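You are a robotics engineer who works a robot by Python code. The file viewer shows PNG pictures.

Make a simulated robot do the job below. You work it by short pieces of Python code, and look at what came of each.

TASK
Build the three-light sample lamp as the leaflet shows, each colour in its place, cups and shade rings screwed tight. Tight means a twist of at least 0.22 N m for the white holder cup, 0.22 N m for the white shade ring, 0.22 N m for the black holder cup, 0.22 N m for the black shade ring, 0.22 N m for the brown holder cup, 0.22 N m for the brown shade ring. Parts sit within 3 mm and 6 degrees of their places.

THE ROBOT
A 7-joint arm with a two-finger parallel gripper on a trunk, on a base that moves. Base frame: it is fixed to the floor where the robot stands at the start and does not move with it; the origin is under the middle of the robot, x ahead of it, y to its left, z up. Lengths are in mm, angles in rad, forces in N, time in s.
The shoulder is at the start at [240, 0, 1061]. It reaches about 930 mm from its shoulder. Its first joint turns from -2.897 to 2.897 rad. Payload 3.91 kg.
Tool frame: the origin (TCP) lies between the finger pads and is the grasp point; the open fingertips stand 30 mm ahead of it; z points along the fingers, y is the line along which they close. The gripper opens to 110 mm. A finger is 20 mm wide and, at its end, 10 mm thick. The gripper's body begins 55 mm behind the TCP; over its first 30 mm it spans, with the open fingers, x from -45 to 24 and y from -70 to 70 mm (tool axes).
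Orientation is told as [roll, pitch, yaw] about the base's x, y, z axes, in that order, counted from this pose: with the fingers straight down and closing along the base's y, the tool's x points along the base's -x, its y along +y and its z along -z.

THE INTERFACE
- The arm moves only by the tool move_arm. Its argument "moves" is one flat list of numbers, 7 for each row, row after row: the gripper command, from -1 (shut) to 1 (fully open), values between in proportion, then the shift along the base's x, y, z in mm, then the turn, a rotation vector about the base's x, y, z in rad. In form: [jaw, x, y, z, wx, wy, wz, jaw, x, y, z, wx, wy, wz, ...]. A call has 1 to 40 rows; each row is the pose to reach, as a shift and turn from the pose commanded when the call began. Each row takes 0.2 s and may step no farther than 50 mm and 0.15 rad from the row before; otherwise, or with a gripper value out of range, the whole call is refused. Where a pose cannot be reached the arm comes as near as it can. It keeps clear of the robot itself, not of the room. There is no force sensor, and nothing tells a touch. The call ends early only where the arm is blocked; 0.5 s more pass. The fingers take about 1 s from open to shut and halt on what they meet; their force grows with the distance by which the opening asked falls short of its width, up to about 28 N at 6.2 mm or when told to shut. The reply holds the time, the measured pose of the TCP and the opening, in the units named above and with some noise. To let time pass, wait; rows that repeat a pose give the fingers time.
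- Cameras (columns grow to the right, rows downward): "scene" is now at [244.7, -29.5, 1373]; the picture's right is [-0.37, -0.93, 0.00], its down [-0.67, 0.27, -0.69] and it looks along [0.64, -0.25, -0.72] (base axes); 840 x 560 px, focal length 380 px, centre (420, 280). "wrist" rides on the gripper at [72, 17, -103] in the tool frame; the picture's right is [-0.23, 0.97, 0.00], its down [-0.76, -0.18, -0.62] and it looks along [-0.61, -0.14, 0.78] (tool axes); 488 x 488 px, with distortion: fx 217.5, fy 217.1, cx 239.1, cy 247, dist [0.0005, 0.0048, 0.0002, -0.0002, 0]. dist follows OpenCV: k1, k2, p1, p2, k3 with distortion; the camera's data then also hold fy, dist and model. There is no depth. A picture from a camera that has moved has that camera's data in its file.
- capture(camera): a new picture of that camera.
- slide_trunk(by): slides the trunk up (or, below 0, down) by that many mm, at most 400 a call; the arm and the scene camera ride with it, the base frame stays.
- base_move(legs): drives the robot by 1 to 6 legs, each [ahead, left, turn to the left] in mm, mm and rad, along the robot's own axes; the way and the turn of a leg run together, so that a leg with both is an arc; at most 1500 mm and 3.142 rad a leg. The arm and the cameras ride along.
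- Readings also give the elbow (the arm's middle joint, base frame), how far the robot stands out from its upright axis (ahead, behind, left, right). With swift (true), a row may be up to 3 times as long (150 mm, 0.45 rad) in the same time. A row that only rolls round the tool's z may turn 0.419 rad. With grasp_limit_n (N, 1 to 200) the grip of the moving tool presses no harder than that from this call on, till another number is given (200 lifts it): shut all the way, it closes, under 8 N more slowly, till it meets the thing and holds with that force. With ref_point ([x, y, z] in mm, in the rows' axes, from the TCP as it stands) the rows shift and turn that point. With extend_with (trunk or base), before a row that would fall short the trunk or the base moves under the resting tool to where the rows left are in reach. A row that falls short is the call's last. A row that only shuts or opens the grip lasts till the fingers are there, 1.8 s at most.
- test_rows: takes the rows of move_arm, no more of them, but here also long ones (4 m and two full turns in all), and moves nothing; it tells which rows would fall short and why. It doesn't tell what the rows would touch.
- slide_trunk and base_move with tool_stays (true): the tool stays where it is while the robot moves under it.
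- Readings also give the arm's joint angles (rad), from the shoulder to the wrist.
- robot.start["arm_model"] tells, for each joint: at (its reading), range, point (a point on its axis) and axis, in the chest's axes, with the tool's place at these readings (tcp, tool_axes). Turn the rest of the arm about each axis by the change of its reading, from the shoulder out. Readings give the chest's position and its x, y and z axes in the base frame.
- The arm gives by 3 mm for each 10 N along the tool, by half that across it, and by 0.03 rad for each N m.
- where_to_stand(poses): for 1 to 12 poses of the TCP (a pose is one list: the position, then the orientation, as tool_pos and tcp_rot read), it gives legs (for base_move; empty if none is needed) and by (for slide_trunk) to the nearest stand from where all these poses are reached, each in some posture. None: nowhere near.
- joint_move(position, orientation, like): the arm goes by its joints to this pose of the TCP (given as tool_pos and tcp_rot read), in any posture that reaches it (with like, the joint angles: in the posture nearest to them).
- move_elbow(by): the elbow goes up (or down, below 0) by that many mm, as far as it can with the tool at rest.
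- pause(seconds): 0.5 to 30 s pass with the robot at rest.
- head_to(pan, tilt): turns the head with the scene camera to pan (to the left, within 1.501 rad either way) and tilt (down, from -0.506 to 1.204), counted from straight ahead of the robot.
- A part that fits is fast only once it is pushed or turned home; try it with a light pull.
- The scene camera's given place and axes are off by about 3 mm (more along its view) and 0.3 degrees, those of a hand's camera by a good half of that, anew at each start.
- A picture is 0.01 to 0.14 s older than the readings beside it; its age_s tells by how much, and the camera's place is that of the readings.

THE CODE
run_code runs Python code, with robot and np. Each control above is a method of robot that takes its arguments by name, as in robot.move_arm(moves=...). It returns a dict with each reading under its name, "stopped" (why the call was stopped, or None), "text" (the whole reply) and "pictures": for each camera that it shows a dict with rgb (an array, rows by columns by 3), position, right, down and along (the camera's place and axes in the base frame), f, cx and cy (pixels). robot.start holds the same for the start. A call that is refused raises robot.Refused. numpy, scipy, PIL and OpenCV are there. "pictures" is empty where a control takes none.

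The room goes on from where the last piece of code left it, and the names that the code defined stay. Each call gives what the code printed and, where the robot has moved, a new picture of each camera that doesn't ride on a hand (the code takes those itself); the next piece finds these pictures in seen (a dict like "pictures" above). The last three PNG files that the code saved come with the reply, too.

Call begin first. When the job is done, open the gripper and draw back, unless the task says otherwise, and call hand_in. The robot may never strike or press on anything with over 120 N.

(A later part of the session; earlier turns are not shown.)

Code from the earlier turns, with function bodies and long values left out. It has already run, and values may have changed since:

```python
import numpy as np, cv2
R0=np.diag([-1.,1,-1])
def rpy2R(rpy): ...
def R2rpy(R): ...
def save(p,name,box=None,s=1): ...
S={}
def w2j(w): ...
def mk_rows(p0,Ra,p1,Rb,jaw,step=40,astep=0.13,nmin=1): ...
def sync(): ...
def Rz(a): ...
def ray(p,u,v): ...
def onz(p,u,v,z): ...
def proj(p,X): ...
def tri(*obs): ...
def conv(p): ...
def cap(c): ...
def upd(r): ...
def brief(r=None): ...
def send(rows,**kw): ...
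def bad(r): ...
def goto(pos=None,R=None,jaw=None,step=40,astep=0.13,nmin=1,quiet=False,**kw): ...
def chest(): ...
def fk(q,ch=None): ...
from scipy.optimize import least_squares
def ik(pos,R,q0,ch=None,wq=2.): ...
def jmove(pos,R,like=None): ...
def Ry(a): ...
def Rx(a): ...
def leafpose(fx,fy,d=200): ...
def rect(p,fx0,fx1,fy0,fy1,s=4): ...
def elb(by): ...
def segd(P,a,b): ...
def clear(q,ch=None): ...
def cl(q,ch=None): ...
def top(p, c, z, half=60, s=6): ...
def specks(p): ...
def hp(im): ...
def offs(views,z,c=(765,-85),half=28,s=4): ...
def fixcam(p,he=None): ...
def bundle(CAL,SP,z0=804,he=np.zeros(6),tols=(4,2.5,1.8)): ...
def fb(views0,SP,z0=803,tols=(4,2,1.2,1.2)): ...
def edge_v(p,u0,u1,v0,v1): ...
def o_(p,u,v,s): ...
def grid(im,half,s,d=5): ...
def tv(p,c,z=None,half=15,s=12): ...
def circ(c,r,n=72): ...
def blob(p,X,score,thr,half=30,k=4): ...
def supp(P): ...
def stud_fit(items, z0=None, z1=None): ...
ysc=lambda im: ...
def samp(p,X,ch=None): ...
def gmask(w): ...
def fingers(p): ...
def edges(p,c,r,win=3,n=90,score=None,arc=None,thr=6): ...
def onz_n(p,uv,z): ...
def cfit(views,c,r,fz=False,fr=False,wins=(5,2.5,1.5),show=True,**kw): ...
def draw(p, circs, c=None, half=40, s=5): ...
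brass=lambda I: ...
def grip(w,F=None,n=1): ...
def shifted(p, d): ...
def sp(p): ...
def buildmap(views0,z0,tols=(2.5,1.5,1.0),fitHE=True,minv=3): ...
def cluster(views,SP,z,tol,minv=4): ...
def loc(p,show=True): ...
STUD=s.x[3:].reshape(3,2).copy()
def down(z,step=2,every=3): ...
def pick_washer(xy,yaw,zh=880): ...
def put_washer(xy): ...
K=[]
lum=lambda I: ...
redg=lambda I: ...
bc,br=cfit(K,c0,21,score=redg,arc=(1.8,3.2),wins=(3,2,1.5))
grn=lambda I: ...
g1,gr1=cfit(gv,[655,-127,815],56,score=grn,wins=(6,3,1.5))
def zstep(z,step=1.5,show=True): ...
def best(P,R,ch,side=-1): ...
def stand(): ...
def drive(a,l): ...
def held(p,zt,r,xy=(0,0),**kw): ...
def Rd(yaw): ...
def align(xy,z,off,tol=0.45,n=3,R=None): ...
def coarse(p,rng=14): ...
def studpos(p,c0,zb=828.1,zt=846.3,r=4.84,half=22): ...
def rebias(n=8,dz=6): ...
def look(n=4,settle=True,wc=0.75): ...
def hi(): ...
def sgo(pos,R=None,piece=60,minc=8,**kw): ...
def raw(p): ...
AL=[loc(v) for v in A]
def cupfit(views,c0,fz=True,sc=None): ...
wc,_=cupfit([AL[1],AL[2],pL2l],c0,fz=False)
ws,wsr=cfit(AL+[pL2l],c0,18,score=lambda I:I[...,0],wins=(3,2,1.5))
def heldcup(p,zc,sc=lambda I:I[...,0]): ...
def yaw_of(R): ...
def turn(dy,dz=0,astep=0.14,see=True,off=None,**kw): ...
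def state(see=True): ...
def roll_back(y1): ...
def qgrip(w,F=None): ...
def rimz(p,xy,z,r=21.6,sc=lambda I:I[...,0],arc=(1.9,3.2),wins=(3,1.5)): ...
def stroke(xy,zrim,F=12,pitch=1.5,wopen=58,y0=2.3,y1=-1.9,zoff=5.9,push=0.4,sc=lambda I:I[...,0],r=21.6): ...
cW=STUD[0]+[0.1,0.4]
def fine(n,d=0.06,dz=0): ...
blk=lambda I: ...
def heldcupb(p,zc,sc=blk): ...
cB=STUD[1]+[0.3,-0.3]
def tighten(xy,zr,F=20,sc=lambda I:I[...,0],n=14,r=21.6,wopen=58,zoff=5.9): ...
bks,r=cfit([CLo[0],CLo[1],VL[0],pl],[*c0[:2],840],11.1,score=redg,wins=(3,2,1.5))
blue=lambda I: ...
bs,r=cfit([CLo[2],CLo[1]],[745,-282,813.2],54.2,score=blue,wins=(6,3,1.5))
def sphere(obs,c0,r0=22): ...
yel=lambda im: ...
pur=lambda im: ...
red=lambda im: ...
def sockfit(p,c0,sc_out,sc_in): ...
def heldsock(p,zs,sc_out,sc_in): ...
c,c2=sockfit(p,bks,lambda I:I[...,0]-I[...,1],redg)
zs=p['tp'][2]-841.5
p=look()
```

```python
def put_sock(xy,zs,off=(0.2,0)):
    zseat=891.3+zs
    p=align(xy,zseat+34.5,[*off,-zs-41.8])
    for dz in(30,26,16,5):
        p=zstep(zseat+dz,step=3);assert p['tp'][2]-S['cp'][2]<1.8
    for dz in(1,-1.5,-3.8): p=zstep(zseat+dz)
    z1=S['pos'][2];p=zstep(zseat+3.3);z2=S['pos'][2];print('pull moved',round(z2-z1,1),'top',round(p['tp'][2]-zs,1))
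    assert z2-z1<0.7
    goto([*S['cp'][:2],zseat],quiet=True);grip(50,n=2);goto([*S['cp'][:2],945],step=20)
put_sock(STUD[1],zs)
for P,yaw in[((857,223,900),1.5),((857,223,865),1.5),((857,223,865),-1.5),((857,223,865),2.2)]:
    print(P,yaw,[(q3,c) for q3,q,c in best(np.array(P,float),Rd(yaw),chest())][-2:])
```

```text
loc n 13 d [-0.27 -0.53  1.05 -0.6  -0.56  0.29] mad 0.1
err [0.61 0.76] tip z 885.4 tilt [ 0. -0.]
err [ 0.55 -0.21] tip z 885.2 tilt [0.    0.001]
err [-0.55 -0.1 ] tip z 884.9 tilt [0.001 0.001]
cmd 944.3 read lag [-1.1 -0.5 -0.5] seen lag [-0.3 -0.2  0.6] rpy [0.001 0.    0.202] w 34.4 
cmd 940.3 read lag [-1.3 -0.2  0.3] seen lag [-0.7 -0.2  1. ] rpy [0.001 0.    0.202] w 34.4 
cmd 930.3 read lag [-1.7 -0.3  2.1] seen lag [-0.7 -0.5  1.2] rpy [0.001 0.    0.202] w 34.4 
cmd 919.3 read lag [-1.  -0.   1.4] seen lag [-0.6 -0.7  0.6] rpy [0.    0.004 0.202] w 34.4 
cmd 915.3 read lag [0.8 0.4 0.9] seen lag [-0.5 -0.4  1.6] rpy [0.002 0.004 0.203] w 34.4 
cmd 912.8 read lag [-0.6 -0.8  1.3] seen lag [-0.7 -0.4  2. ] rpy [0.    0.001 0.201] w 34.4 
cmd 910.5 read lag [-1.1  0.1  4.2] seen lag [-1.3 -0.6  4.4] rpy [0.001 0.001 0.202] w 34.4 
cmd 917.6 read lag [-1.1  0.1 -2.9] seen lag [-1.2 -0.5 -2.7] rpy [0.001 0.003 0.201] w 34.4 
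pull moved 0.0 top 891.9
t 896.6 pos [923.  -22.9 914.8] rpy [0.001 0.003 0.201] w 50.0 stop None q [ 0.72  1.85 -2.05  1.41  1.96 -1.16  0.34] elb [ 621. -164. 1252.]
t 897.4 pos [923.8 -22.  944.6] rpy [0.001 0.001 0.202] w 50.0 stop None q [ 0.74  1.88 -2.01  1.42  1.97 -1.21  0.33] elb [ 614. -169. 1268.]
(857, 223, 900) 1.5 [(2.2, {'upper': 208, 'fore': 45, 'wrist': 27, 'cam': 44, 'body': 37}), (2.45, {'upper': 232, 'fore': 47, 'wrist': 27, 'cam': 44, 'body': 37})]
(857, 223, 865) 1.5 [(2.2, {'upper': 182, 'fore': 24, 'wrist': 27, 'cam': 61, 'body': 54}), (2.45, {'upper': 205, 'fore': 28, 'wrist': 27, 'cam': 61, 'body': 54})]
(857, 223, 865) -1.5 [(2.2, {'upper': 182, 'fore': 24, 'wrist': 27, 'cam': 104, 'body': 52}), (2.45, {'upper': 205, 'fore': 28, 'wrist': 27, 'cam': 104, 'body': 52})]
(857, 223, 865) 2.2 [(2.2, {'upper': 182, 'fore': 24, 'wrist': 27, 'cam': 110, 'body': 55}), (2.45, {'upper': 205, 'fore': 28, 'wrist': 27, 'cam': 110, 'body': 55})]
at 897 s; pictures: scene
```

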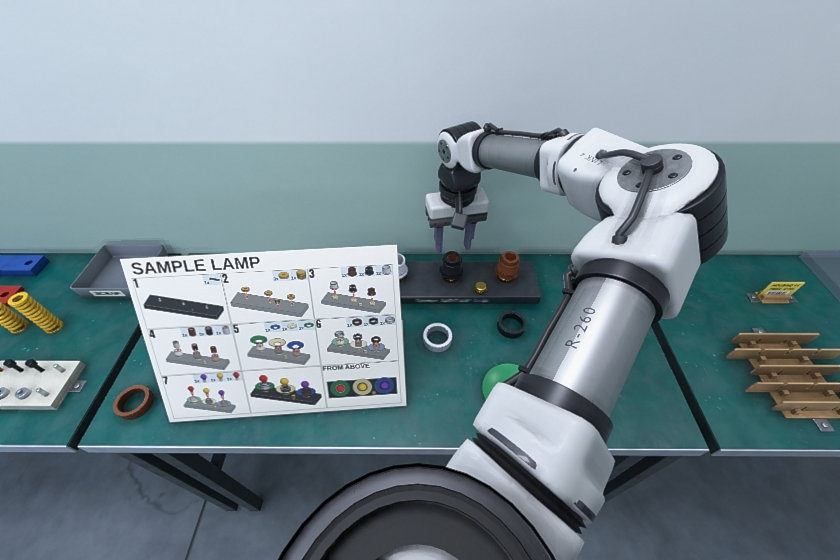

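```python
sgo([915,60,945],Rd(1.3));sgo([900,215,945],Rd(1.6));sgo([885,223,915],Rd(3.0))
sgo([*ws[:2],895],jaw=w2j(52),piece=25)
p=loc(look());c,c2=sockfit(p,ws,lambda I:I[...,0],lambda I:-I[...,2]);print(ws);save(p['rgb'][:320],'a.png',s=2)
```

```text
t 902.4 pos [915.8  60.3 946.4] rpy [0.    0.001 1.303] w 50.0 stop None q [ 0.6   1.94 -2.07  1.47  2.03 -1.15 -0.62] elb [ 635. -127. 1283.]
  clear {'upper': 267, 'fore': 109, 'wrist': 79, 'cam': 101, 'body': 58} worst 58
t 908.1 pos [898.6 216.2 946.5] rpy [0.    0.    1.598] w 50.0 stop None q [ 0.22  2.05 -2.28  1.42  2.24 -1.04 -0.76] elb [ 662.   -6. 1316.]
  clear {'upper': 225, 'fore': 101, 'wrist': 69, 'cam': 72, 'body': 47} worst 47
t 913.7 pos [885.  223.5 915.7] rpy [0.003 0.002 3.002] w 50.0 stop None q [ 0.31  1.88 -2.08  1.47  1.97 -1.13 -2.01] elb [ 674.  -38. 1260.]
  clear {'upper': 189, 'fore': 68, 'wrist': 55, 'cam': 159, 'body': 80} worst 54
t 917.1 pos [857.2 221.8 894. ] rpy [0.001 0.003 2.998] w 52.0 stop None q [ 0.14  2.09 -2.44  1.58  2.29 -0.84 -2.09] elb [ 660.   16. 1321.]
  clear {'upper': 227, 'fore': 44, 'wrist': 28, 'cam': 139, 'body': 67} worst 28
loc n 12 d [ 0.4   0.16  0.63  0.05 -0.01  0.84] mad 0.07
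c [856.57 222.64 841.5 ] r 18 n [47] mad 0.1
c [857.14 222.68 840.1 ] r 11.32 n [90] mad 0.18
[856.572 222.999 841.512]
at 918 s; pictures: scene, a.png
```

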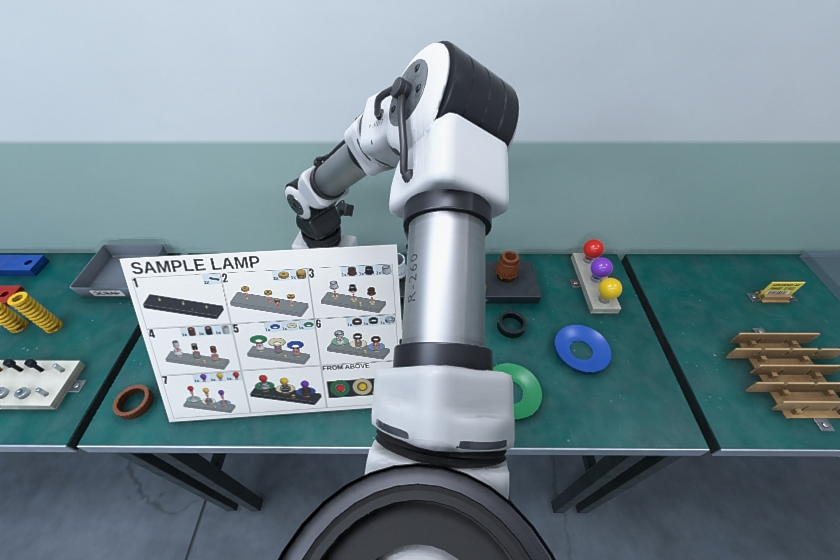

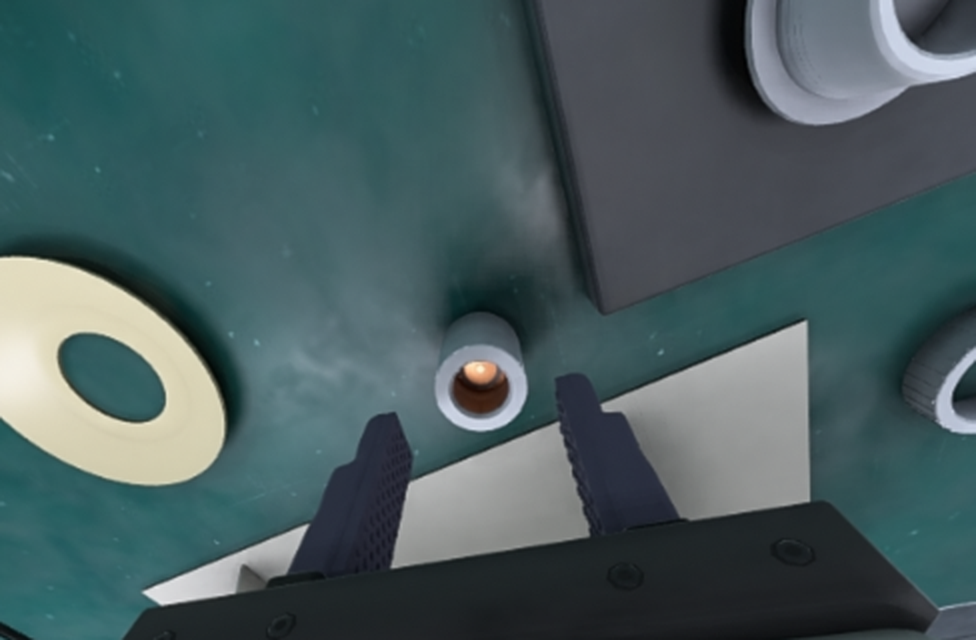

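```python
wo=lambda I:I[...,0];wi=lambda I:-I[...,2]
sgo([*ws[:2],864.5],piece=16,step=8);grip(None,20,2);assert 33<S['w']<37
p=loc(look());zs=p['tp'][2]-841.5;print(zs);heldsock(p,zs,wo,wi)
sgo([865,223,895],piece=40,step=20);sgo([895,223,965],piece=40)
sgo([900,223,965],Rd(1.3));sgo([*cW,965],Rd(0.9));sgo([*cW,952],Rd(0.7))
p=look();h,h2,h3=heldsock(p,zs,wo,wi);save(p['rgb'][:320],'a.png',s=2)
```

```text
t 919.3 pos [857.6 222.7 865.2] rpy [0.001 0.    2.997] w 52.0 stop None q [ 0.19  1.98 -2.37  1.56  2.14 -0.86 -2.02] elb [ 675.    4. 1291.]
  clear {'upper': 197, 'fore': 26, 'wrist': 27, 'cam': 152, 'body': 82} worst 26
t 921.5 pos [857.5 222.8 865.2] rpy [0.002 0.    3.   ] w 34.8 stop None q [ 0.18  1.99 -2.37  1.56  2.14 -0.86 -2.02] elb [ 673.    3. 1292.]
loc n 11 d [ 0.5  -0.04  0.28  0.09  0.09 -1.1 ] mad 0.07
23.45438183166027
c [  0.77  -0.09 -23.45] r 18 n [26] mad 0.09
c [  0.43   0.05 -24.85] r 11.05 n [89] mad 0.17
c [  1.03  -0.34 -64.75] r 17.9 n [32] mad 0.08
t 922.9 pos [864.8 222.3 895.5] rpy [0.001 0.    2.998] w 34.8 stop None q [ 0.26  1.97 -2.23  1.54  2.07 -0.98 -2.  ] elb [ 671.  -18. 1284.]
  clear {'upper': 203, 'fore': 49, 'wrist': 36, 'cam': 146, 'body': 73} worst 36
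t 925.2 pos [893.6 222.3 967.5] rpy [0.002 0.001 2.998] w 34.8 stop None q [ 0.22  2.09 -2.27  1.44  2.28 -1.06 -2.15] elb [ 655.   -0. 1328.]
  clear {'upper': 238, 'fore': 113, 'wrist': 63, 'cam': 162, 'body': 65} worst 51
t 931.7 pos [899.  222.9 964.4] rpy [-0.003  0.     1.297] w 34.8 stop None q [ 0.24  2.05 -2.2   1.42  2.21 -1.1  -0.44] elb [ 662.  -11. 1315.]
  clear {'upper': 226, 'fore': 114, 'wrist': 69, 'cam': 49, 'body': 45} worst 38
t 936.0 pos [921.9 102.8 964.6] rpy [ 0.    -0.002  0.899] w 34.8 stop None q [ 0.39  2.12 -2.34  1.43  2.35 -1.03 -0.3 ] elb [ 639.  -56. 1334.]
  clear {'upper': 267, 'fore': 123, 'wrist': 84, 'cam': 49, 'body': 73} worst 41
t 936.9 pos [920.5 102.  952.8] rpy [-0.002 -0.001  0.698] w 34.8 stop None q [ 0.42  2.06 -2.27  1.43  2.24 -1.05 -0.05] elb [ 648.  -71. 1318.]
  clear {'upper': 255, 'fore': 111, 'wrist': 84, 'cam': 37, 'body': 87} worst 37
c [  0.63   0.13 -23.45] r 18 n [26] mad 0.07
c [  0.66  -0.06 -24.85] r 11.07 n [90] mad 0.1
c [  0.98  -0.32 -64.75] r 17.9 n [32] mad 0.08
at 937 s; pictures: scene, b.png, a.png
```

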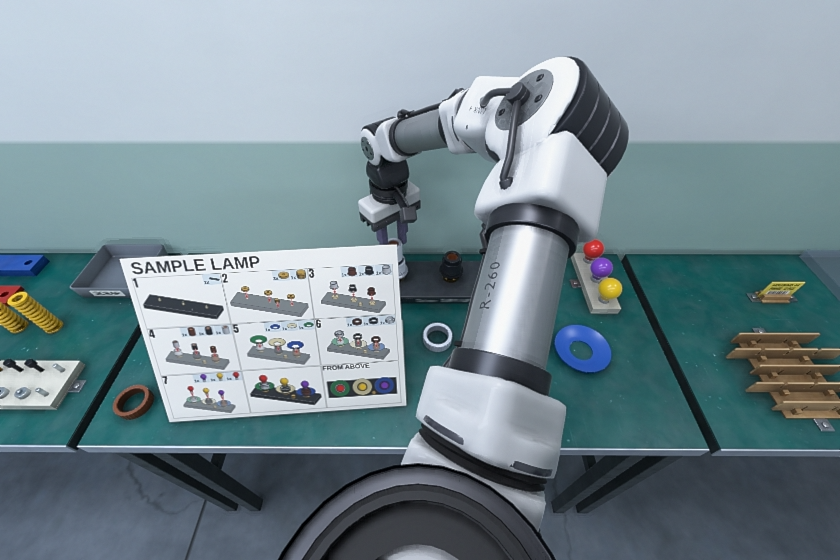

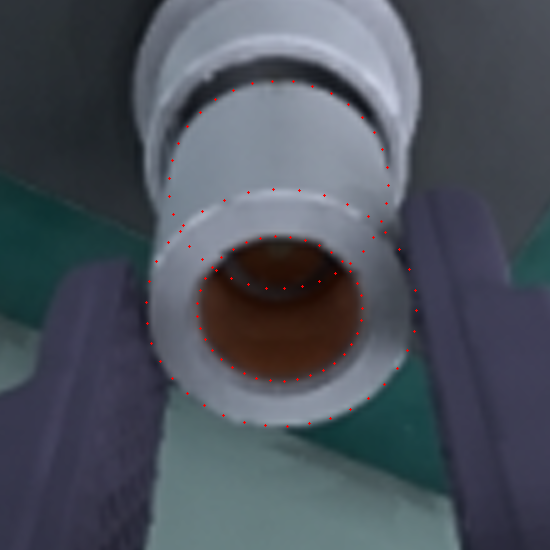

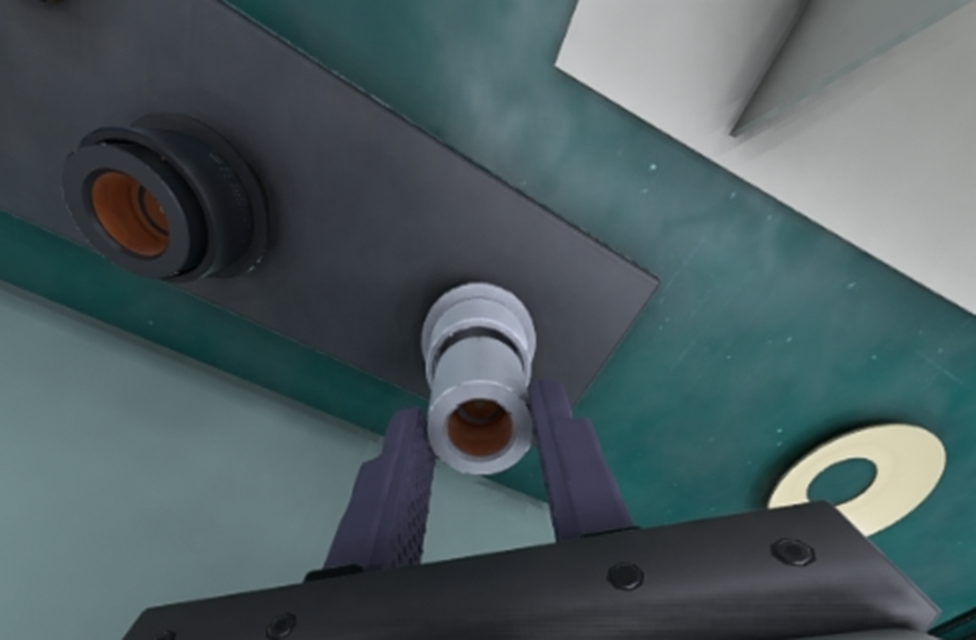

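```python
put_sock(STUD[0],zs,off=(0.7,0))
p=loc(look());save(p['rgb'][:320],'a.png',s=2)
print(rimz(p,STUD[0],891.3,r=18,sc=wo))
```

```text
loc n 17 d [-0.83 -0.01  1.05  1.75  0.44  1.44] mad 0.09
err [0.97 0.2 ] tip z 885.3 tilt [-0.001 -0.002]
err [-0.77 -0.3 ] tip z 883.8 tilt [ 0.001 -0.001]
err [-0.49  0.17] tip z 885.1 tilt [-0.001 -0.002]
cmd 944.8 read lag [-1.2 -0.6  0. ] seen lag [-0.8 -0.1  0.5] rpy [-0.004 -0.001  0.7  ] w 34.8 
cmd 940.8 read lag [ 0.4 -0.7  0.4] seen lag [-0.7  0.1  0.8] rpy [-0.004 -0.001  0.7  ] w 34.8 
cmd 930.8 read lag [-0.9  0.3  0.7] seen lag [-0.3 -0.   1.4] rpy [-0.004 -0.001  0.7  ] w 34.8 
cmd 919.8 read lag [0.2 0.5 1.2] seen lag [-0.3  0.1  1.2] rpy [-0.004 -0.001  0.699] w 34.8 
cmd 915.8 read lag [0.8 0.3 1.1] seen lag [-0.3  0.1  1.8] rpy [-0.004 -0.001  0.699] w 34.8 
cmd 913.3 read lag [-0.2 -0.1  1.9] seen lag [-0.5  0.3  1.9] rpy [-0.    -0.003  0.701] w 35.0 
cmd 911.0 read lag [-0.2 -0.1  4.2] seen lag [-0.6  0.2  5. ] rpy [-0.    -0.003  0.701] w 35.0 
cmd 918.1 read lag [-0.2 -0.1 -2.8] seen lag [-0.3  0.2 -2.6] rpy [ 0.002 -0.001  0.703] w 35.0 
pull moved 0.1 top 892.0
t 952.9 pos [922.  101.3 915.5] rpy [-0.    -0.001  0.703] w 50.0 stop None q [ 0.52  1.84 -2.04  1.42  1.94 -1.17  0.06] elb [ 655. -106. 1251.]
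t 953.9 pos [921.7 101.4 945.5] rpy [-0.    -0.001  0.703] w 50.0 stop None q [ 0.54  1.89 -2.02  1.43  1.98 -1.2   0.05] elb [ 650. -107. 1269.]
loc n 18 d [-0.45 -0.04  0.81  0.45  0.35 -2.  ] mad 0.08
892.2417830836413
at 954 s; pictures: scene, a.png
```

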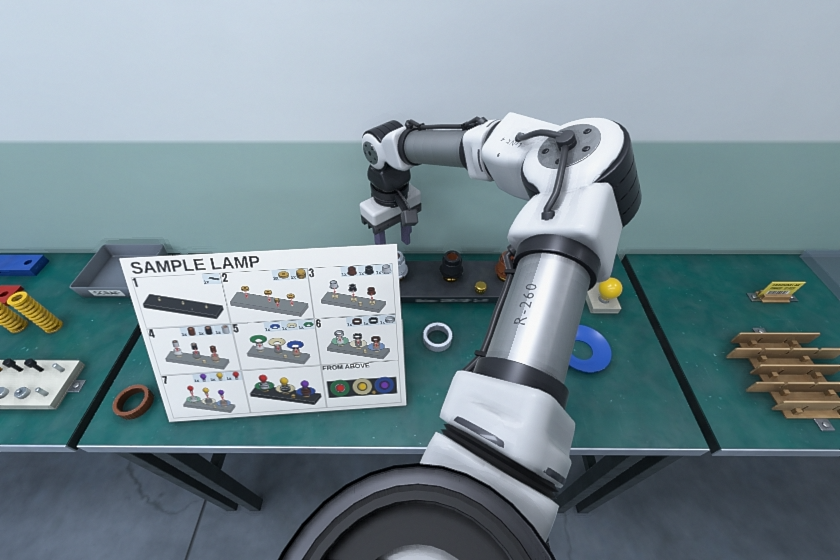

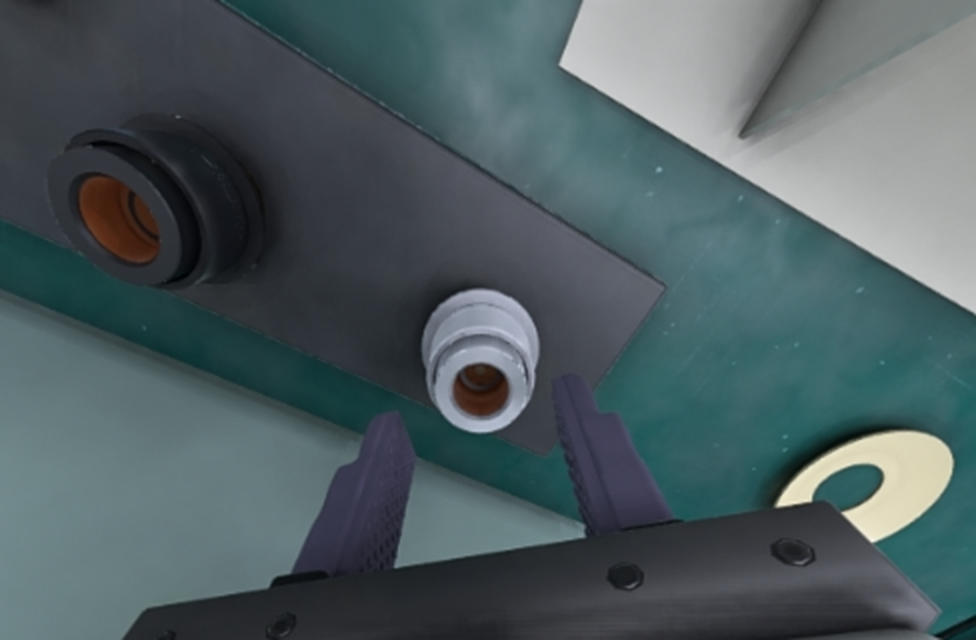

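```python
sgo([900,-40,950],Rd(0.8),piece=80);goto([760,-125,930],Rd(0.6));goto([*g1[:2],880],Rd(0.6),jaw=1.0)
def shadefit(p,c0,sc):
    c,r=cfit([p],[*c0[:2],813.4],54.1,fz=True,score=sc,wins=(3,1.5))
    c2,r2=cfit([p],[*c[:2],801.7],22.55,fz=True,score=lambda I:-sc(I),wins=(2,1.5));return c,c2
p=loc(look());c,c2=shadefit(p,g1,grn)
goto([*g1[:2],848],step=12)
p=loc(look());c,c2=shadefit(p,g1,grn);print('in tool',p['tR'].T@(c-p['tp']),p['tR'].T@(c2-p['tp']))
def fdots(p,im,s):
    for sy in(-1,1):
        for x in(-10,-5,0,5,10):
            for z in(30,20,10,0):
                u,v=proj(p,p['tp']+p['tR']@np.array([x,sy*p['w']/2,z]))[0];cv2.circle(im,(int((u+.5)*s),int((v+.5)*s)),1,(255,255,0),-1)
    return im
im=cv2.resize(p['rgb'],None,fx=4,fy=4,interpolation=cv2.INTER_CUBIC);save(fdots(p,im,4)[400:1200,400:1600],'a.png')
```

```text
t 957.4 pos [899.2 -41.9 951.6] rpy [-0.    -0.005  0.798] w 50.0 stop None q [ 0.76  2.04 -2.17  1.52  2.14 -1.07 -0.32] elb [ 597. -163. 1310.]
  clear {'upper': 314, 'fore': 147, 'wrist': 112, 'cam': 140, 'body': 85} worst 71
t 958.8 pos [ 759.6 -126.4  929.3] rpy [-0.005 -0.005  0.601] w 50.0 stop None q [ 1.29  1.9  -1.9   1.97  1.76 -1.14 -0.01] elb [ 461. -279. 1275.]
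t 960.1 pos [ 656.4 -126.8  879.8] rpy [-0.002 -0.002  0.599] w 109.9 stop None q [ 1.5   1.86 -1.98  2.26  1.54 -1.08  0.11] elb [ 392. -306. 1253.]
loc n 20 d [-0.4  -0.44  0.25  0.36  0.81  0.54] mad 0.09
c [ 655.85 -125.27  813.4 ] r 54.09 n [87] mad 0.1
c [ 655.8  -125.17  801.7 ] r 22.53 n [90] mad 0.1
t 961.6 pos [ 654.6 -126.4  848.4] rpy [ 0.    -0.002  0.598] w 109.9 stop None q [ 1.48  1.8  -2.04  2.23  1.46 -1.06  0.13] elb [ 405. -311. 1232.]
loc n 9 d [-0.3  -0.43  0.11 -0.91  0.38  0.35] mad 0.11
c [ 655.83 -125.25  813.4 ] r 54.07 n [78] mad 0.09
c [ 655.85 -125.15  801.7 ] r 22.53 n [90] mad 0.1
in tool [-1.011  0.414 34.839] [-1.063  0.489 46.539]
at 962 s; pictures: scene, a.png
```

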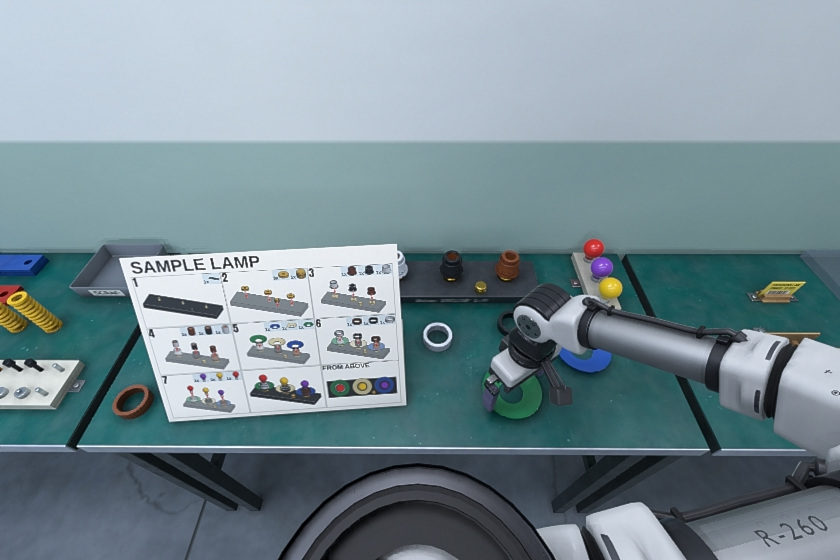

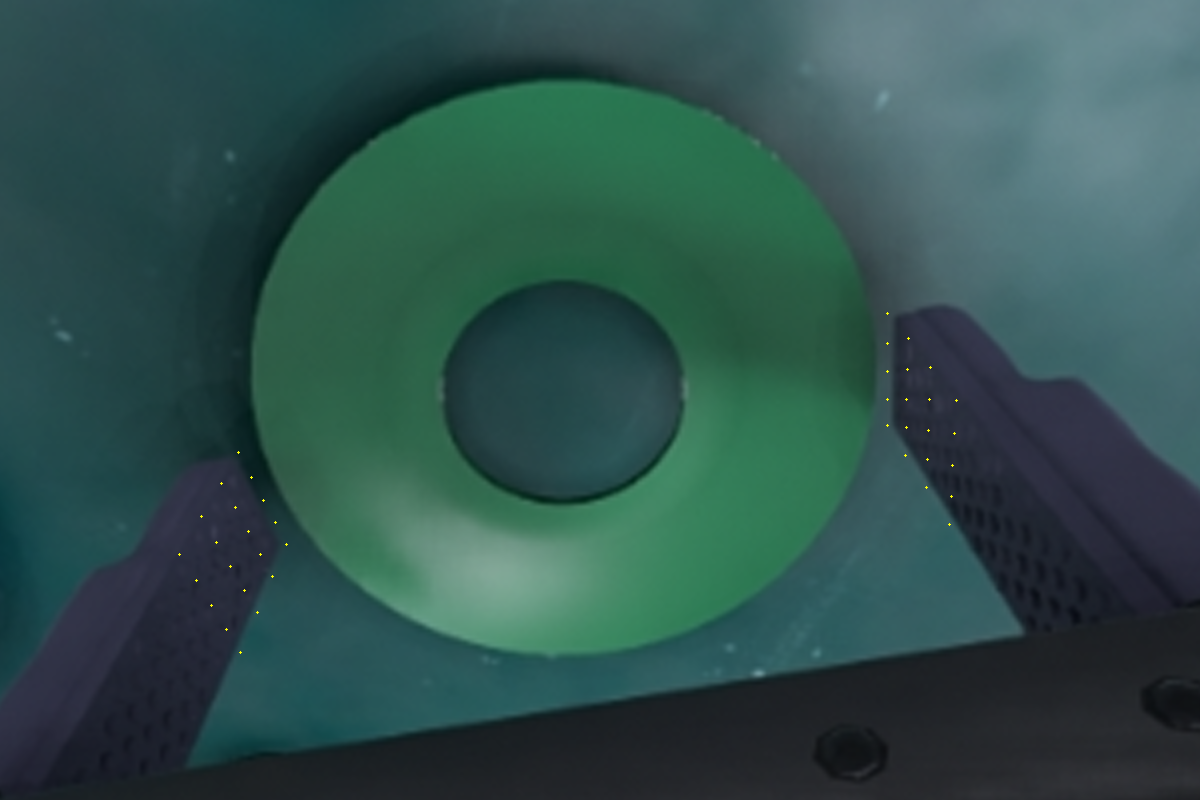

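```python
def pick_shade(c0,sc,F=15):
    for i in range(3):
        p=look(3);c,c2=shadefit(p,c0,sc);e=((c+c2)/2-p['tp']-p['tR'][:,2]*40)[:2];ey_=abs(e@p['tR'][:2,1])
        print('e',e.round(2))
        if ey_<0.3 and np.linalg.norm(e)<0.8:break
        goto(S['cp']+[*e,0],quiet=True)
    for z in(842,838,834):
        goto([*S['cp'][:2],z],step=2,quiet=True);p=look(3);cc,c2=shadefit(p,c,sc)
        print(z,'lag',(S['pos']-S['cp']).round(1),'shift',(cc-c).round(1))
        assert np.linalg.norm(cc-c)<1.6 and S['pos'][2]-z<2.5
    grip(None,F,2);p=loc(look());zsh=p['tp'][2]-813.4;print(zsh)
    return zsh
def heldshade(p,zsh,sc):
    h,r,q=held(p,zsh,54.1,score=sc,wins=(3,1.5));h2,r2,q=held(p,zsh+11.7,22.55,xy=h[:2],score=lambda I:-sc(I),wins=(2,1.5))
    save(draw(q,[(h,r),(h2,r2)],half=110,s=4),'b.png');return h,h2
zsh=pick_shade(g1,grn)
heldshade(look(),zsh,grn)
goto([*S['cp'][:2],870],step=12)
p=look();heldshade(p,zsh,grn);print(S['w'])
```

```text
c [ 656.07 -124.8   813.4 ] r 54.01 n [79] mad 0.09
c [ 656.07 -124.7   801.7 ] r 22.51 n [90] mad 0.1
e [0.52 0.94]
c [ 655.98 -124.73  813.4 ] r 54.0 n [79] mad 0.09
c [ 655.91 -124.67  801.7 ] r 22.49 n [90] mad 0.1
e [-0.53 -0.07]
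c [ 655.66 -124.97  813.4 ] r 53.78 n [76] mad 0.1
c [ 655.68 -124.85  801.7 ] r 22.43 n [90] mad 0.1
842 lag [-0.1 -1.2  1.3] shift [-0.3 -0.2  0. ]
c [ 656.25 -125.51  813.4 ] r 54.01 n [70] mad 0.09
c [ 656.23 -125.43  801.7 ] r 22.51 n [90] mad 0.1
838 lag [-0.5 -0.1 -0. ] shift [ 0.3 -0.8  0. ]
c [ 655.97 -125.6   813.4 ] r 53.85 n [63] mad 0.08
c [ 656.08 -125.49  801.7 ] r 22.49 n [90] mad 0.09
834 lag [-0.9 -0.5 -0.1] shift [-0.  -0.9  0. ]
t 968.4 pos [ 655.6 -125.1  833.9] rpy [-0.002 -0.002  0.599] w 107.1 stop None q [ 1.46  1.77 -2.07  2.22  1.42 -1.05  0.15] elb [ 405. -312. 1223.]
loc n 7 d [-0.27  0.27  0.34  0.12  0.7  -1.28] mad 0.09
20.918969153439775
c [ -0.52  -0.03 -20.92] r 54.02 n [61] mad 0.08
c [ -0.37   0.03 -32.62] r 22.56 n [90] mad 0.11
t 970.5 pos [ 655.3 -125.4  869.8] rpy [ 0.    -0.002  0.601] w 107.1 stop None q [ 1.49  1.84 -2.    2.25  1.52 -1.08  0.12] elb [ 396. -310. 1247.]
c [ -0.51   0.01 -20.92] r 54.0 n [61] mad 0.09
c [ -0.77   0.11 -32.62] r 22.29 n [90] mad 0.2
107.1
at 971 s; pictures: scene, b.png
```

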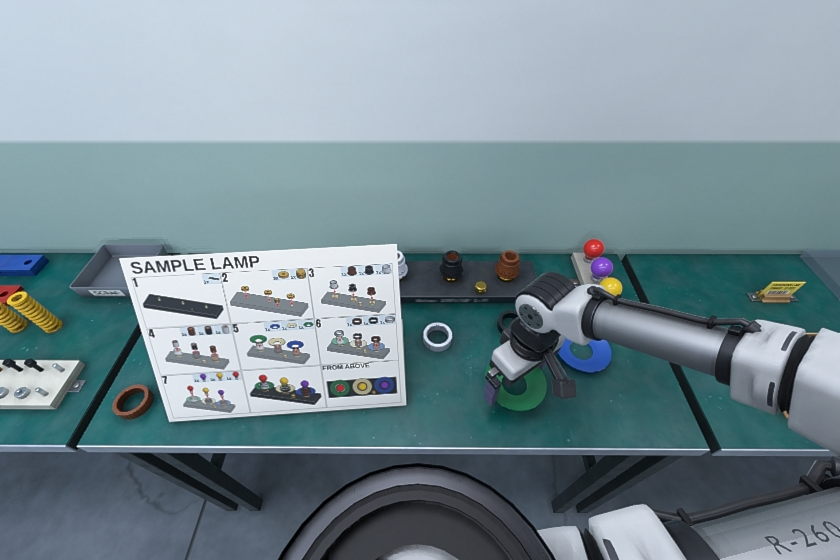

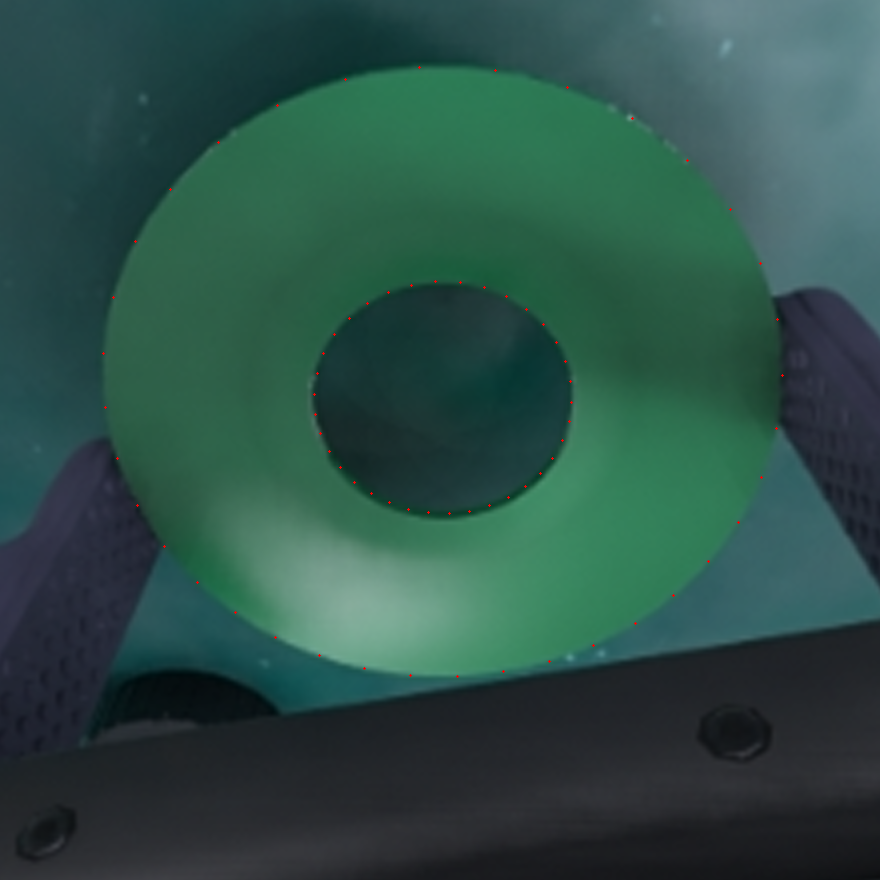

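```python
goto([680,-125,950],step=30);goto([860,-50,950],Rd(0.9),step=35);sgo([*STUD[0],945],Rd(0.9),piece=70)
def align_hole(xy,h,z,sc_in,ztop=891.6,tol=0.35):
    o=S['cR']@R0.T@np.array([h[0],h[1],0]);goto([xy[0]-o[0],xy[1]-o[1],z],step=12,quiet=True)
    for i in range(3):
        p=look(3);X=p['tp']+p['tR']@R0.T@h
        c,r=cfit([p],[*xy,ztop-1.4],11.15,fz=True,score=sc_in,wins=(2.5,1.5),thr=3)
        e=c[:2]-X[:2];pl_=loc(p,False);e2=np.array(xy)-(pl_['tp']+pl_['tR']@R0.T@h)[:2]
        print('direct',e.round(2),'by map',e2.round(2));e=(e+e2)/2
        if np.linalg.norm(e)<tol or i==2:break
        goto(S['cp']+[*e*.85,0],quiet=True)
    return p
p=look();h,h2=heldshade(p,zsh,grn)
hh=np.array([(h[0]+h2[0])/2,(h[1]+h2[1])/2,-zsh-13])
p=align_hole(STUD[0],hh,920,wi)
save(p['rgb'][60:300,100:380],'a.png',s=3.5)
```

```text
t 972.2 pos [ 680.1 -126.5  949.9] rpy [0.  0.  0.6] w 107.1 stop None q [ 1.53  1.88 -1.77  2.22  1.7  -1.23  0.04] elb [ 384. -305. 1272.]
t 973.8 pos [858.8 -49.7 949.5] rpy [ 0.003 -0.003  0.896] w 107.1 stop None q [ 0.99  1.77 -1.78  1.68  1.76 -1.34 -0.25] elb [ 558. -236. 1227.]
t 979.5 pos [922.2 100.3 944. ] rpy [ 0.003 -0.003  0.895] w 107.1 stop None q [ 0.45  2.02 -2.22  1.42  2.2  -1.07 -0.23] elb [ 649.  -76. 1302.]
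  clear {'upper': 251, 'fore': 107, 'wrist': 84, 'cam': 51, 'body': 80} worst 46
c [ -0.66   0.05 -20.92] r 53.91 n [62] mad 0.09
c [ -0.74   0.07 -32.62] r 22.4 n [90] mad 0.12
c [922.48 103.2  890.2 ] r 11.1 n [90] mad 0.09
direct [0.29 0.86] by map [0.72 0.34]
c [922.82 102.97 890.2 ] r 11.12 n [90] mad 0.09
direct [ 0.33 -0.03] by map [ 0.45 -0.92]
c [922.5  102.83 890.2 ] r 11.1 n [90] mad 0.08
direct [-0.5   0.61] by map [-0.15  0.31]
at 984 s; pictures: scene, b.png, a.png
```

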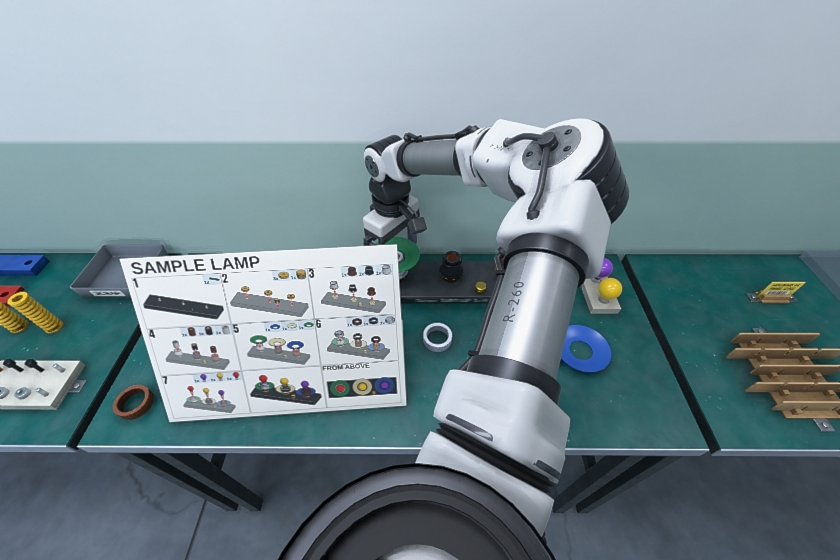

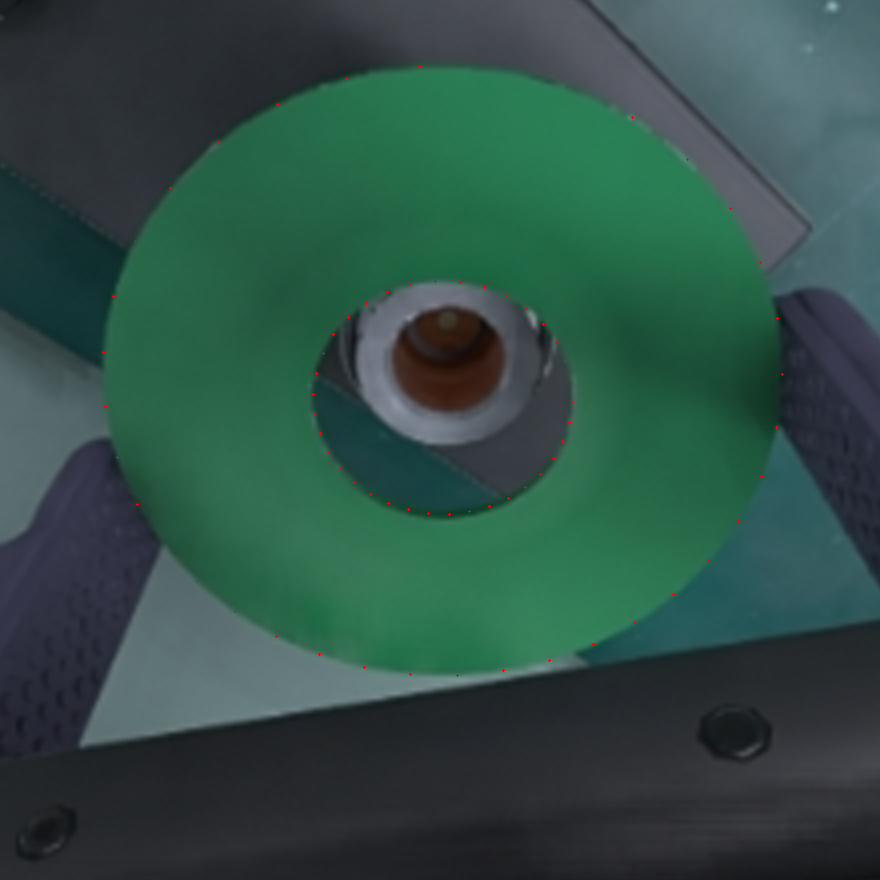

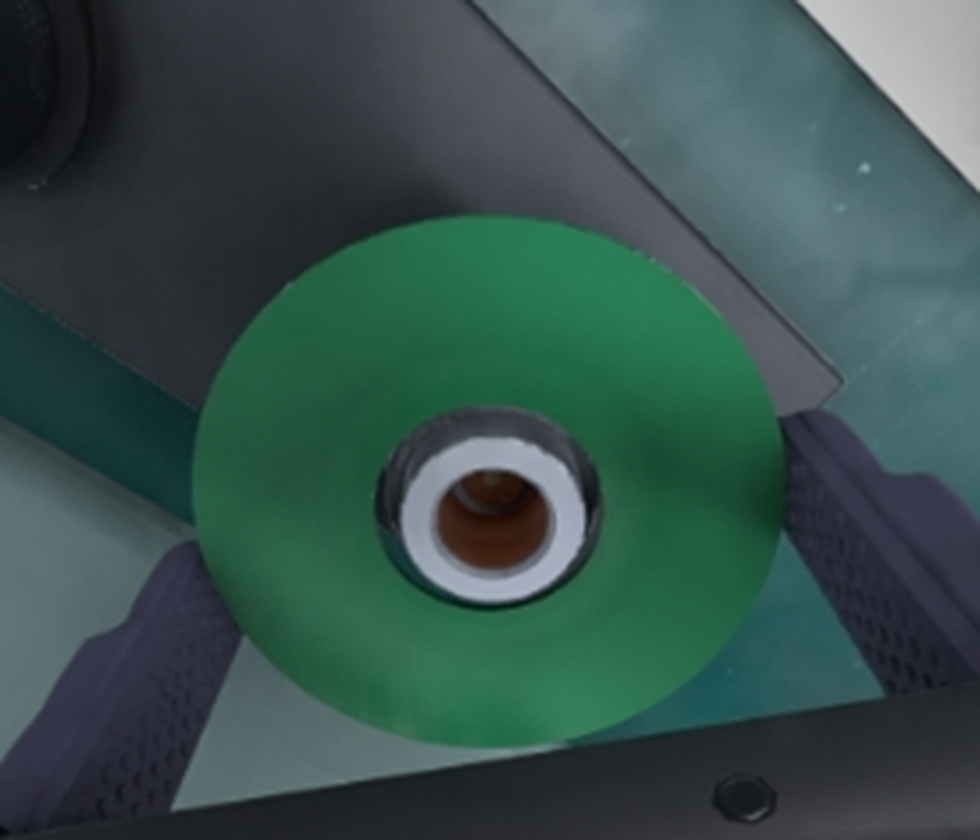

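```python
def shade_tilt(p,zsh,sc):
    # plane of the rim in the tool frame
    h,r,q=held(p,zsh,54.1,score=sc,wins=(4,),show=False);e=edges(q,h,54.1,4,score=sc)
    h2,r2,q=held(p,zsh+11.7,22.55,score=lambda I:-sc(I),wins=(3,1.5),show=False)
    d=np.array([ray(q,*u)[1] for u in e]);o=q['position']
    def f(x):
        n=np.array([x[3],x[4],1.]);t=((x[:3]-o)@n)/(d@n);return np.linalg.norm(o+d*t[:,None]-x[:3],axis=1)-54.05
    s=least_squares(f,np.r_[h,0,0],loss='cauchy',f_scale=.3);return s.x
def lower_shade(zsh,sc,zs_):
    for z in zs_:
        goto([*S['cp'][:2],z],step=2.5,quiet=True);p=look(3);x=shade_tilt(p,zsh,sc);lag=S['pos']-S['cp']
        print(z,'lag',lag.round(1),'rim',x[:3].round(1),'tilt',x[3:].round(3),'w',S['w'])
        if lag[2]>2.6 or np.abs(x[3:]).max()>0.06 or abs(x[2]+zsh)>1.5: print('stop');break
    return p
p=lower_shade(zsh,grn,(917,914,911,903,893,886,883,881,879))
save(p['rgb'][60:300,100:380],'a.png',s=3.5)
```

```text
917 lag [0.3 0.  1. ] rim [ -0.5  -0.1 -21.3] tilt [-0.003 -0.007] w 107.1
914 lag [0.4 0.  1.1] rim [ -0.5  -0.1 -21.4] tilt [-0.006 -0.006] w 107.1
911 lag [ 0.1 -0.1  0.2] rim [ -0.5  -0.1 -21.3] tilt [-0.002 -0.006] w 107.1
903 lag [-0.6 -0.6  1.2] rim [ -0.5  -0.1 -21.2] tilt [-0.002 -0.007] w 107.1
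893 lag [-1.4 -0.6  0.8] rim [ -0.5  -0.1 -21.2] tilt [-0.001 -0.009] w 107.1
886 lag [-0.  -1.1  0.4] rim [ -0.5  -0.1 -21.3] tilt [-0.001 -0.008] w 107.1
883 lag [-0.9 -1.   0.6] rim [ -0.5  -0.1 -21.3] tilt [-0.005 -0.006] w 107.1
881 lag [-0.9 -0.9  2.5] rim [ -0.5  -0.2 -21.4] tilt [-0.005 -0.008] w 107.1
879 lag [-0.9 -0.9  4.1] rim [ -0.6  -0.1 -21.1] tilt [-0.005 -0.002] w 107.1
stop
at 996 s; pictures: scene, a.png
```

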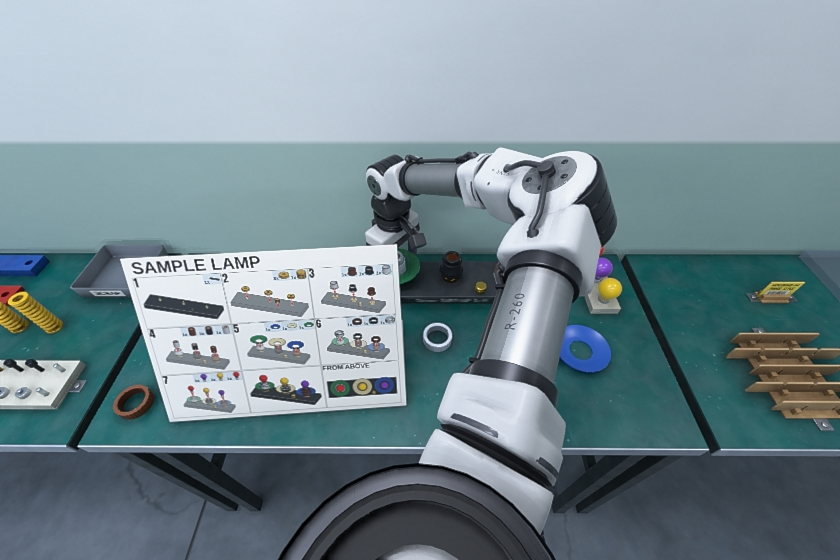

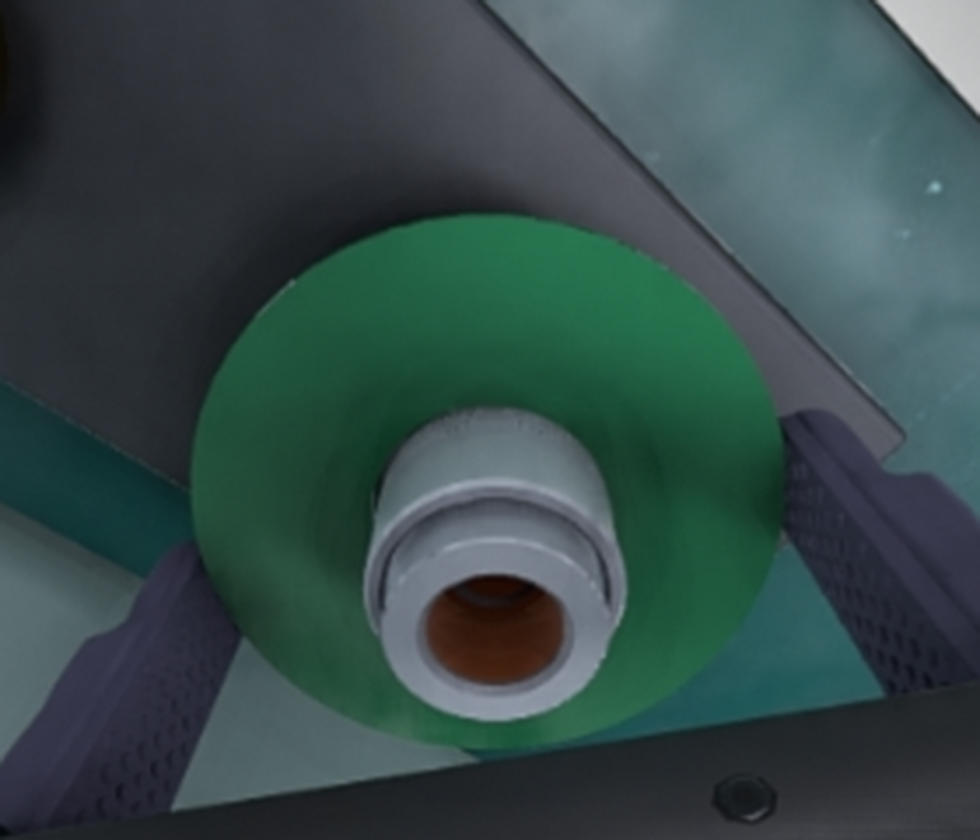

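```python
def release_shade(xy,sc):
    goto([*S['cp'][:2],882.7],quiet=True);S['jaw']=1.0;send([[1.0,0,0,0,0,0,0]]*3);print('w',S['w'])
    goto([*S['cp'][:2],900],step=4,quiet=True);goto([*S['cp'][:2],945],step=15)
    p=loc(look());cfit([p],[*xy,862.4],54.05,fr=True,score=sc,wins=(3,1.5));save(p['rgb'][:320],'a.png',s=2)
release_shade(STUD[0],grn)
sgo([900,-40,950],Rd(0.8),piece=80);goto([*bs[:2],930],Rd(0.8));goto([*bs[:2],875],step=25)
p=loc(look());c,c2=shadefit(p,bs,blue);assert np.linalg.norm(c[:2]-bs[:2])<1.5
goto([*bs[:2],848],step=12)
zsh=pick_shade(bs,blue);goto([*S['cp'][:2],870],step=12)
p=look();h,h2=heldshade(p,zsh,blue);print(S['w'],shade_tilt(p,zsh,blue))
```

```text
w 110.0
t 999.4 pos [922.8 101.9 944.1] rpy [0.    0.    0.901] w 110.0 stop None q [ 0.53  1.88 -2.01  1.42  1.97 -1.2  -0.15] elb [ 651. -107. 1264.]
loc n 10 d [-0.21  0.04 -0.82  1.04  0.24  1.81] mad 0.13
c [923.36 102.9  862.62] r 54.05 n [76] mad 0.07
t 1003.2 pos [900.6 -40.2 949. ] rpy [-0.001 -0.002  0.801] w 110.0 stop None q [ 0.74  2.05 -2.2   1.52  2.17 -1.05 -0.34] elb [ 597. -159. 1316.]
  clear {'upper': 314, 'fore': 149, 'wrist': 115, 'cam': 143, 'body': 88} worst 67
t 1005.3 pos [ 748.  -280.8  929.2] rpy [-0.001 -0.002  0.801] w 110.0 stop None q [ 1.45  1.89 -1.95  1.72  1.85 -1.16 -0.65] elb [ 408. -300. 1271.]
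t 1006.8 pos [ 746.4 -282.4  875. ] rpy [-0.001 -0.002  0.801] w 110.0 stop None q [ 1.42  1.8  -2.03  1.69  1.77 -1.1  -0.63] elb [ 423. -307. 1239.]
loc n 11 d [-0.27 -0.95 -0.   -0.8  -0.02  0.46] mad 0.1
c [ 746.96 -280.24  813.4 ] r 54.0 n [90] mad 0.09
c [ 746.91 -280.17  801.7 ] r 22.49 n [90] mad 0.09
t 1008.3 pos [ 748.2 -280.6  847.8] rpy [-0.001 -0.002  0.801] w 110.0 stop None q [ 1.4   1.78 -2.07  1.67  1.75 -1.06 -0.62] elb [ 428. -306. 1225.]
c [ 747.28 -279.89  813.4 ] r 53.85 n [82] mad 0.1
c [ 747.26 -279.79  801.7 ] r 22.42 n [90] mad 0.08
e [-0.23  0.51]
c [ 747.11 -279.47  813.4 ] r 53.84 n [82] mad 0.09
c [ 747.08 -279.37  801.7 ] r 22.43 n [90] mad 0.1
e [-0.23  0.55]
c [ 747.58 -279.78  813.4 ] r 53.87 n [82] mad 0.08
c [ 747.58 -279.65  801.7 ] r 22.45 n [90] mad 0.09
e [ 0.81 -0.44]
c [ 747.32 -279.78  813.4 ] r 53.86 n [76] mad 0.09
c [ 747.33 -279.68  801.7 ] r 22.43 n [90] mad 0.09
842 lag [-0.2 -0.6  1.2] shift [-0.3 -0.   0. ]
c [ 747.52 -279.43  813.4 ] r 54.05 n [69] mad 0.08
c [ 747.5  -279.32  801.7 ] r 22.52 n [90] mad 0.09
838 lag [-0.4 -0.1  1.4] shift [-0.1  0.4  0. ]
c [ 747.49 -279.76  813.4 ] r 53.76 n [62] mad 0.08
c [ 747.51 -279.63  801.7 ] r 22.42 n [90] mad 0.1
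834 lag [ 0.3 -0.7  0.1] shift [-0.1  0.   0. ]
t 1015.7 pos [ 747.9 -280.5  834.1] rpy [-0.001 -0.002  0.801] w 107.4 stop None q [ 1.39  1.75 -2.08  1.66  1.73 -1.05 -0.61] elb [ 430. -305. 1216.]
loc n 11 d [-0.86 -0.77  0.5  -0.49  0.04 -1.14] mad 0.17
21.124853359801477
t 1017.2 pos [ 747.1 -280.6  869.4] rpy [-0.001 -0.002  0.801] w 107.4 stop None q [ 1.41  1.8  -2.04  1.69  1.77 -1.09 -0.62] elb [ 423. -301. 1235.]
c [  0.21  -0.14 -21.12] r 54.0 n [61] mad 0.1
c [ -0.02   0.07 -32.82] r 22.28 n [90] mad 0.11
107.4 [  0.316  -0.08  -21.533  -0.007   0.005]
at 1018 s; pictures: scene, a.png, b.png
```

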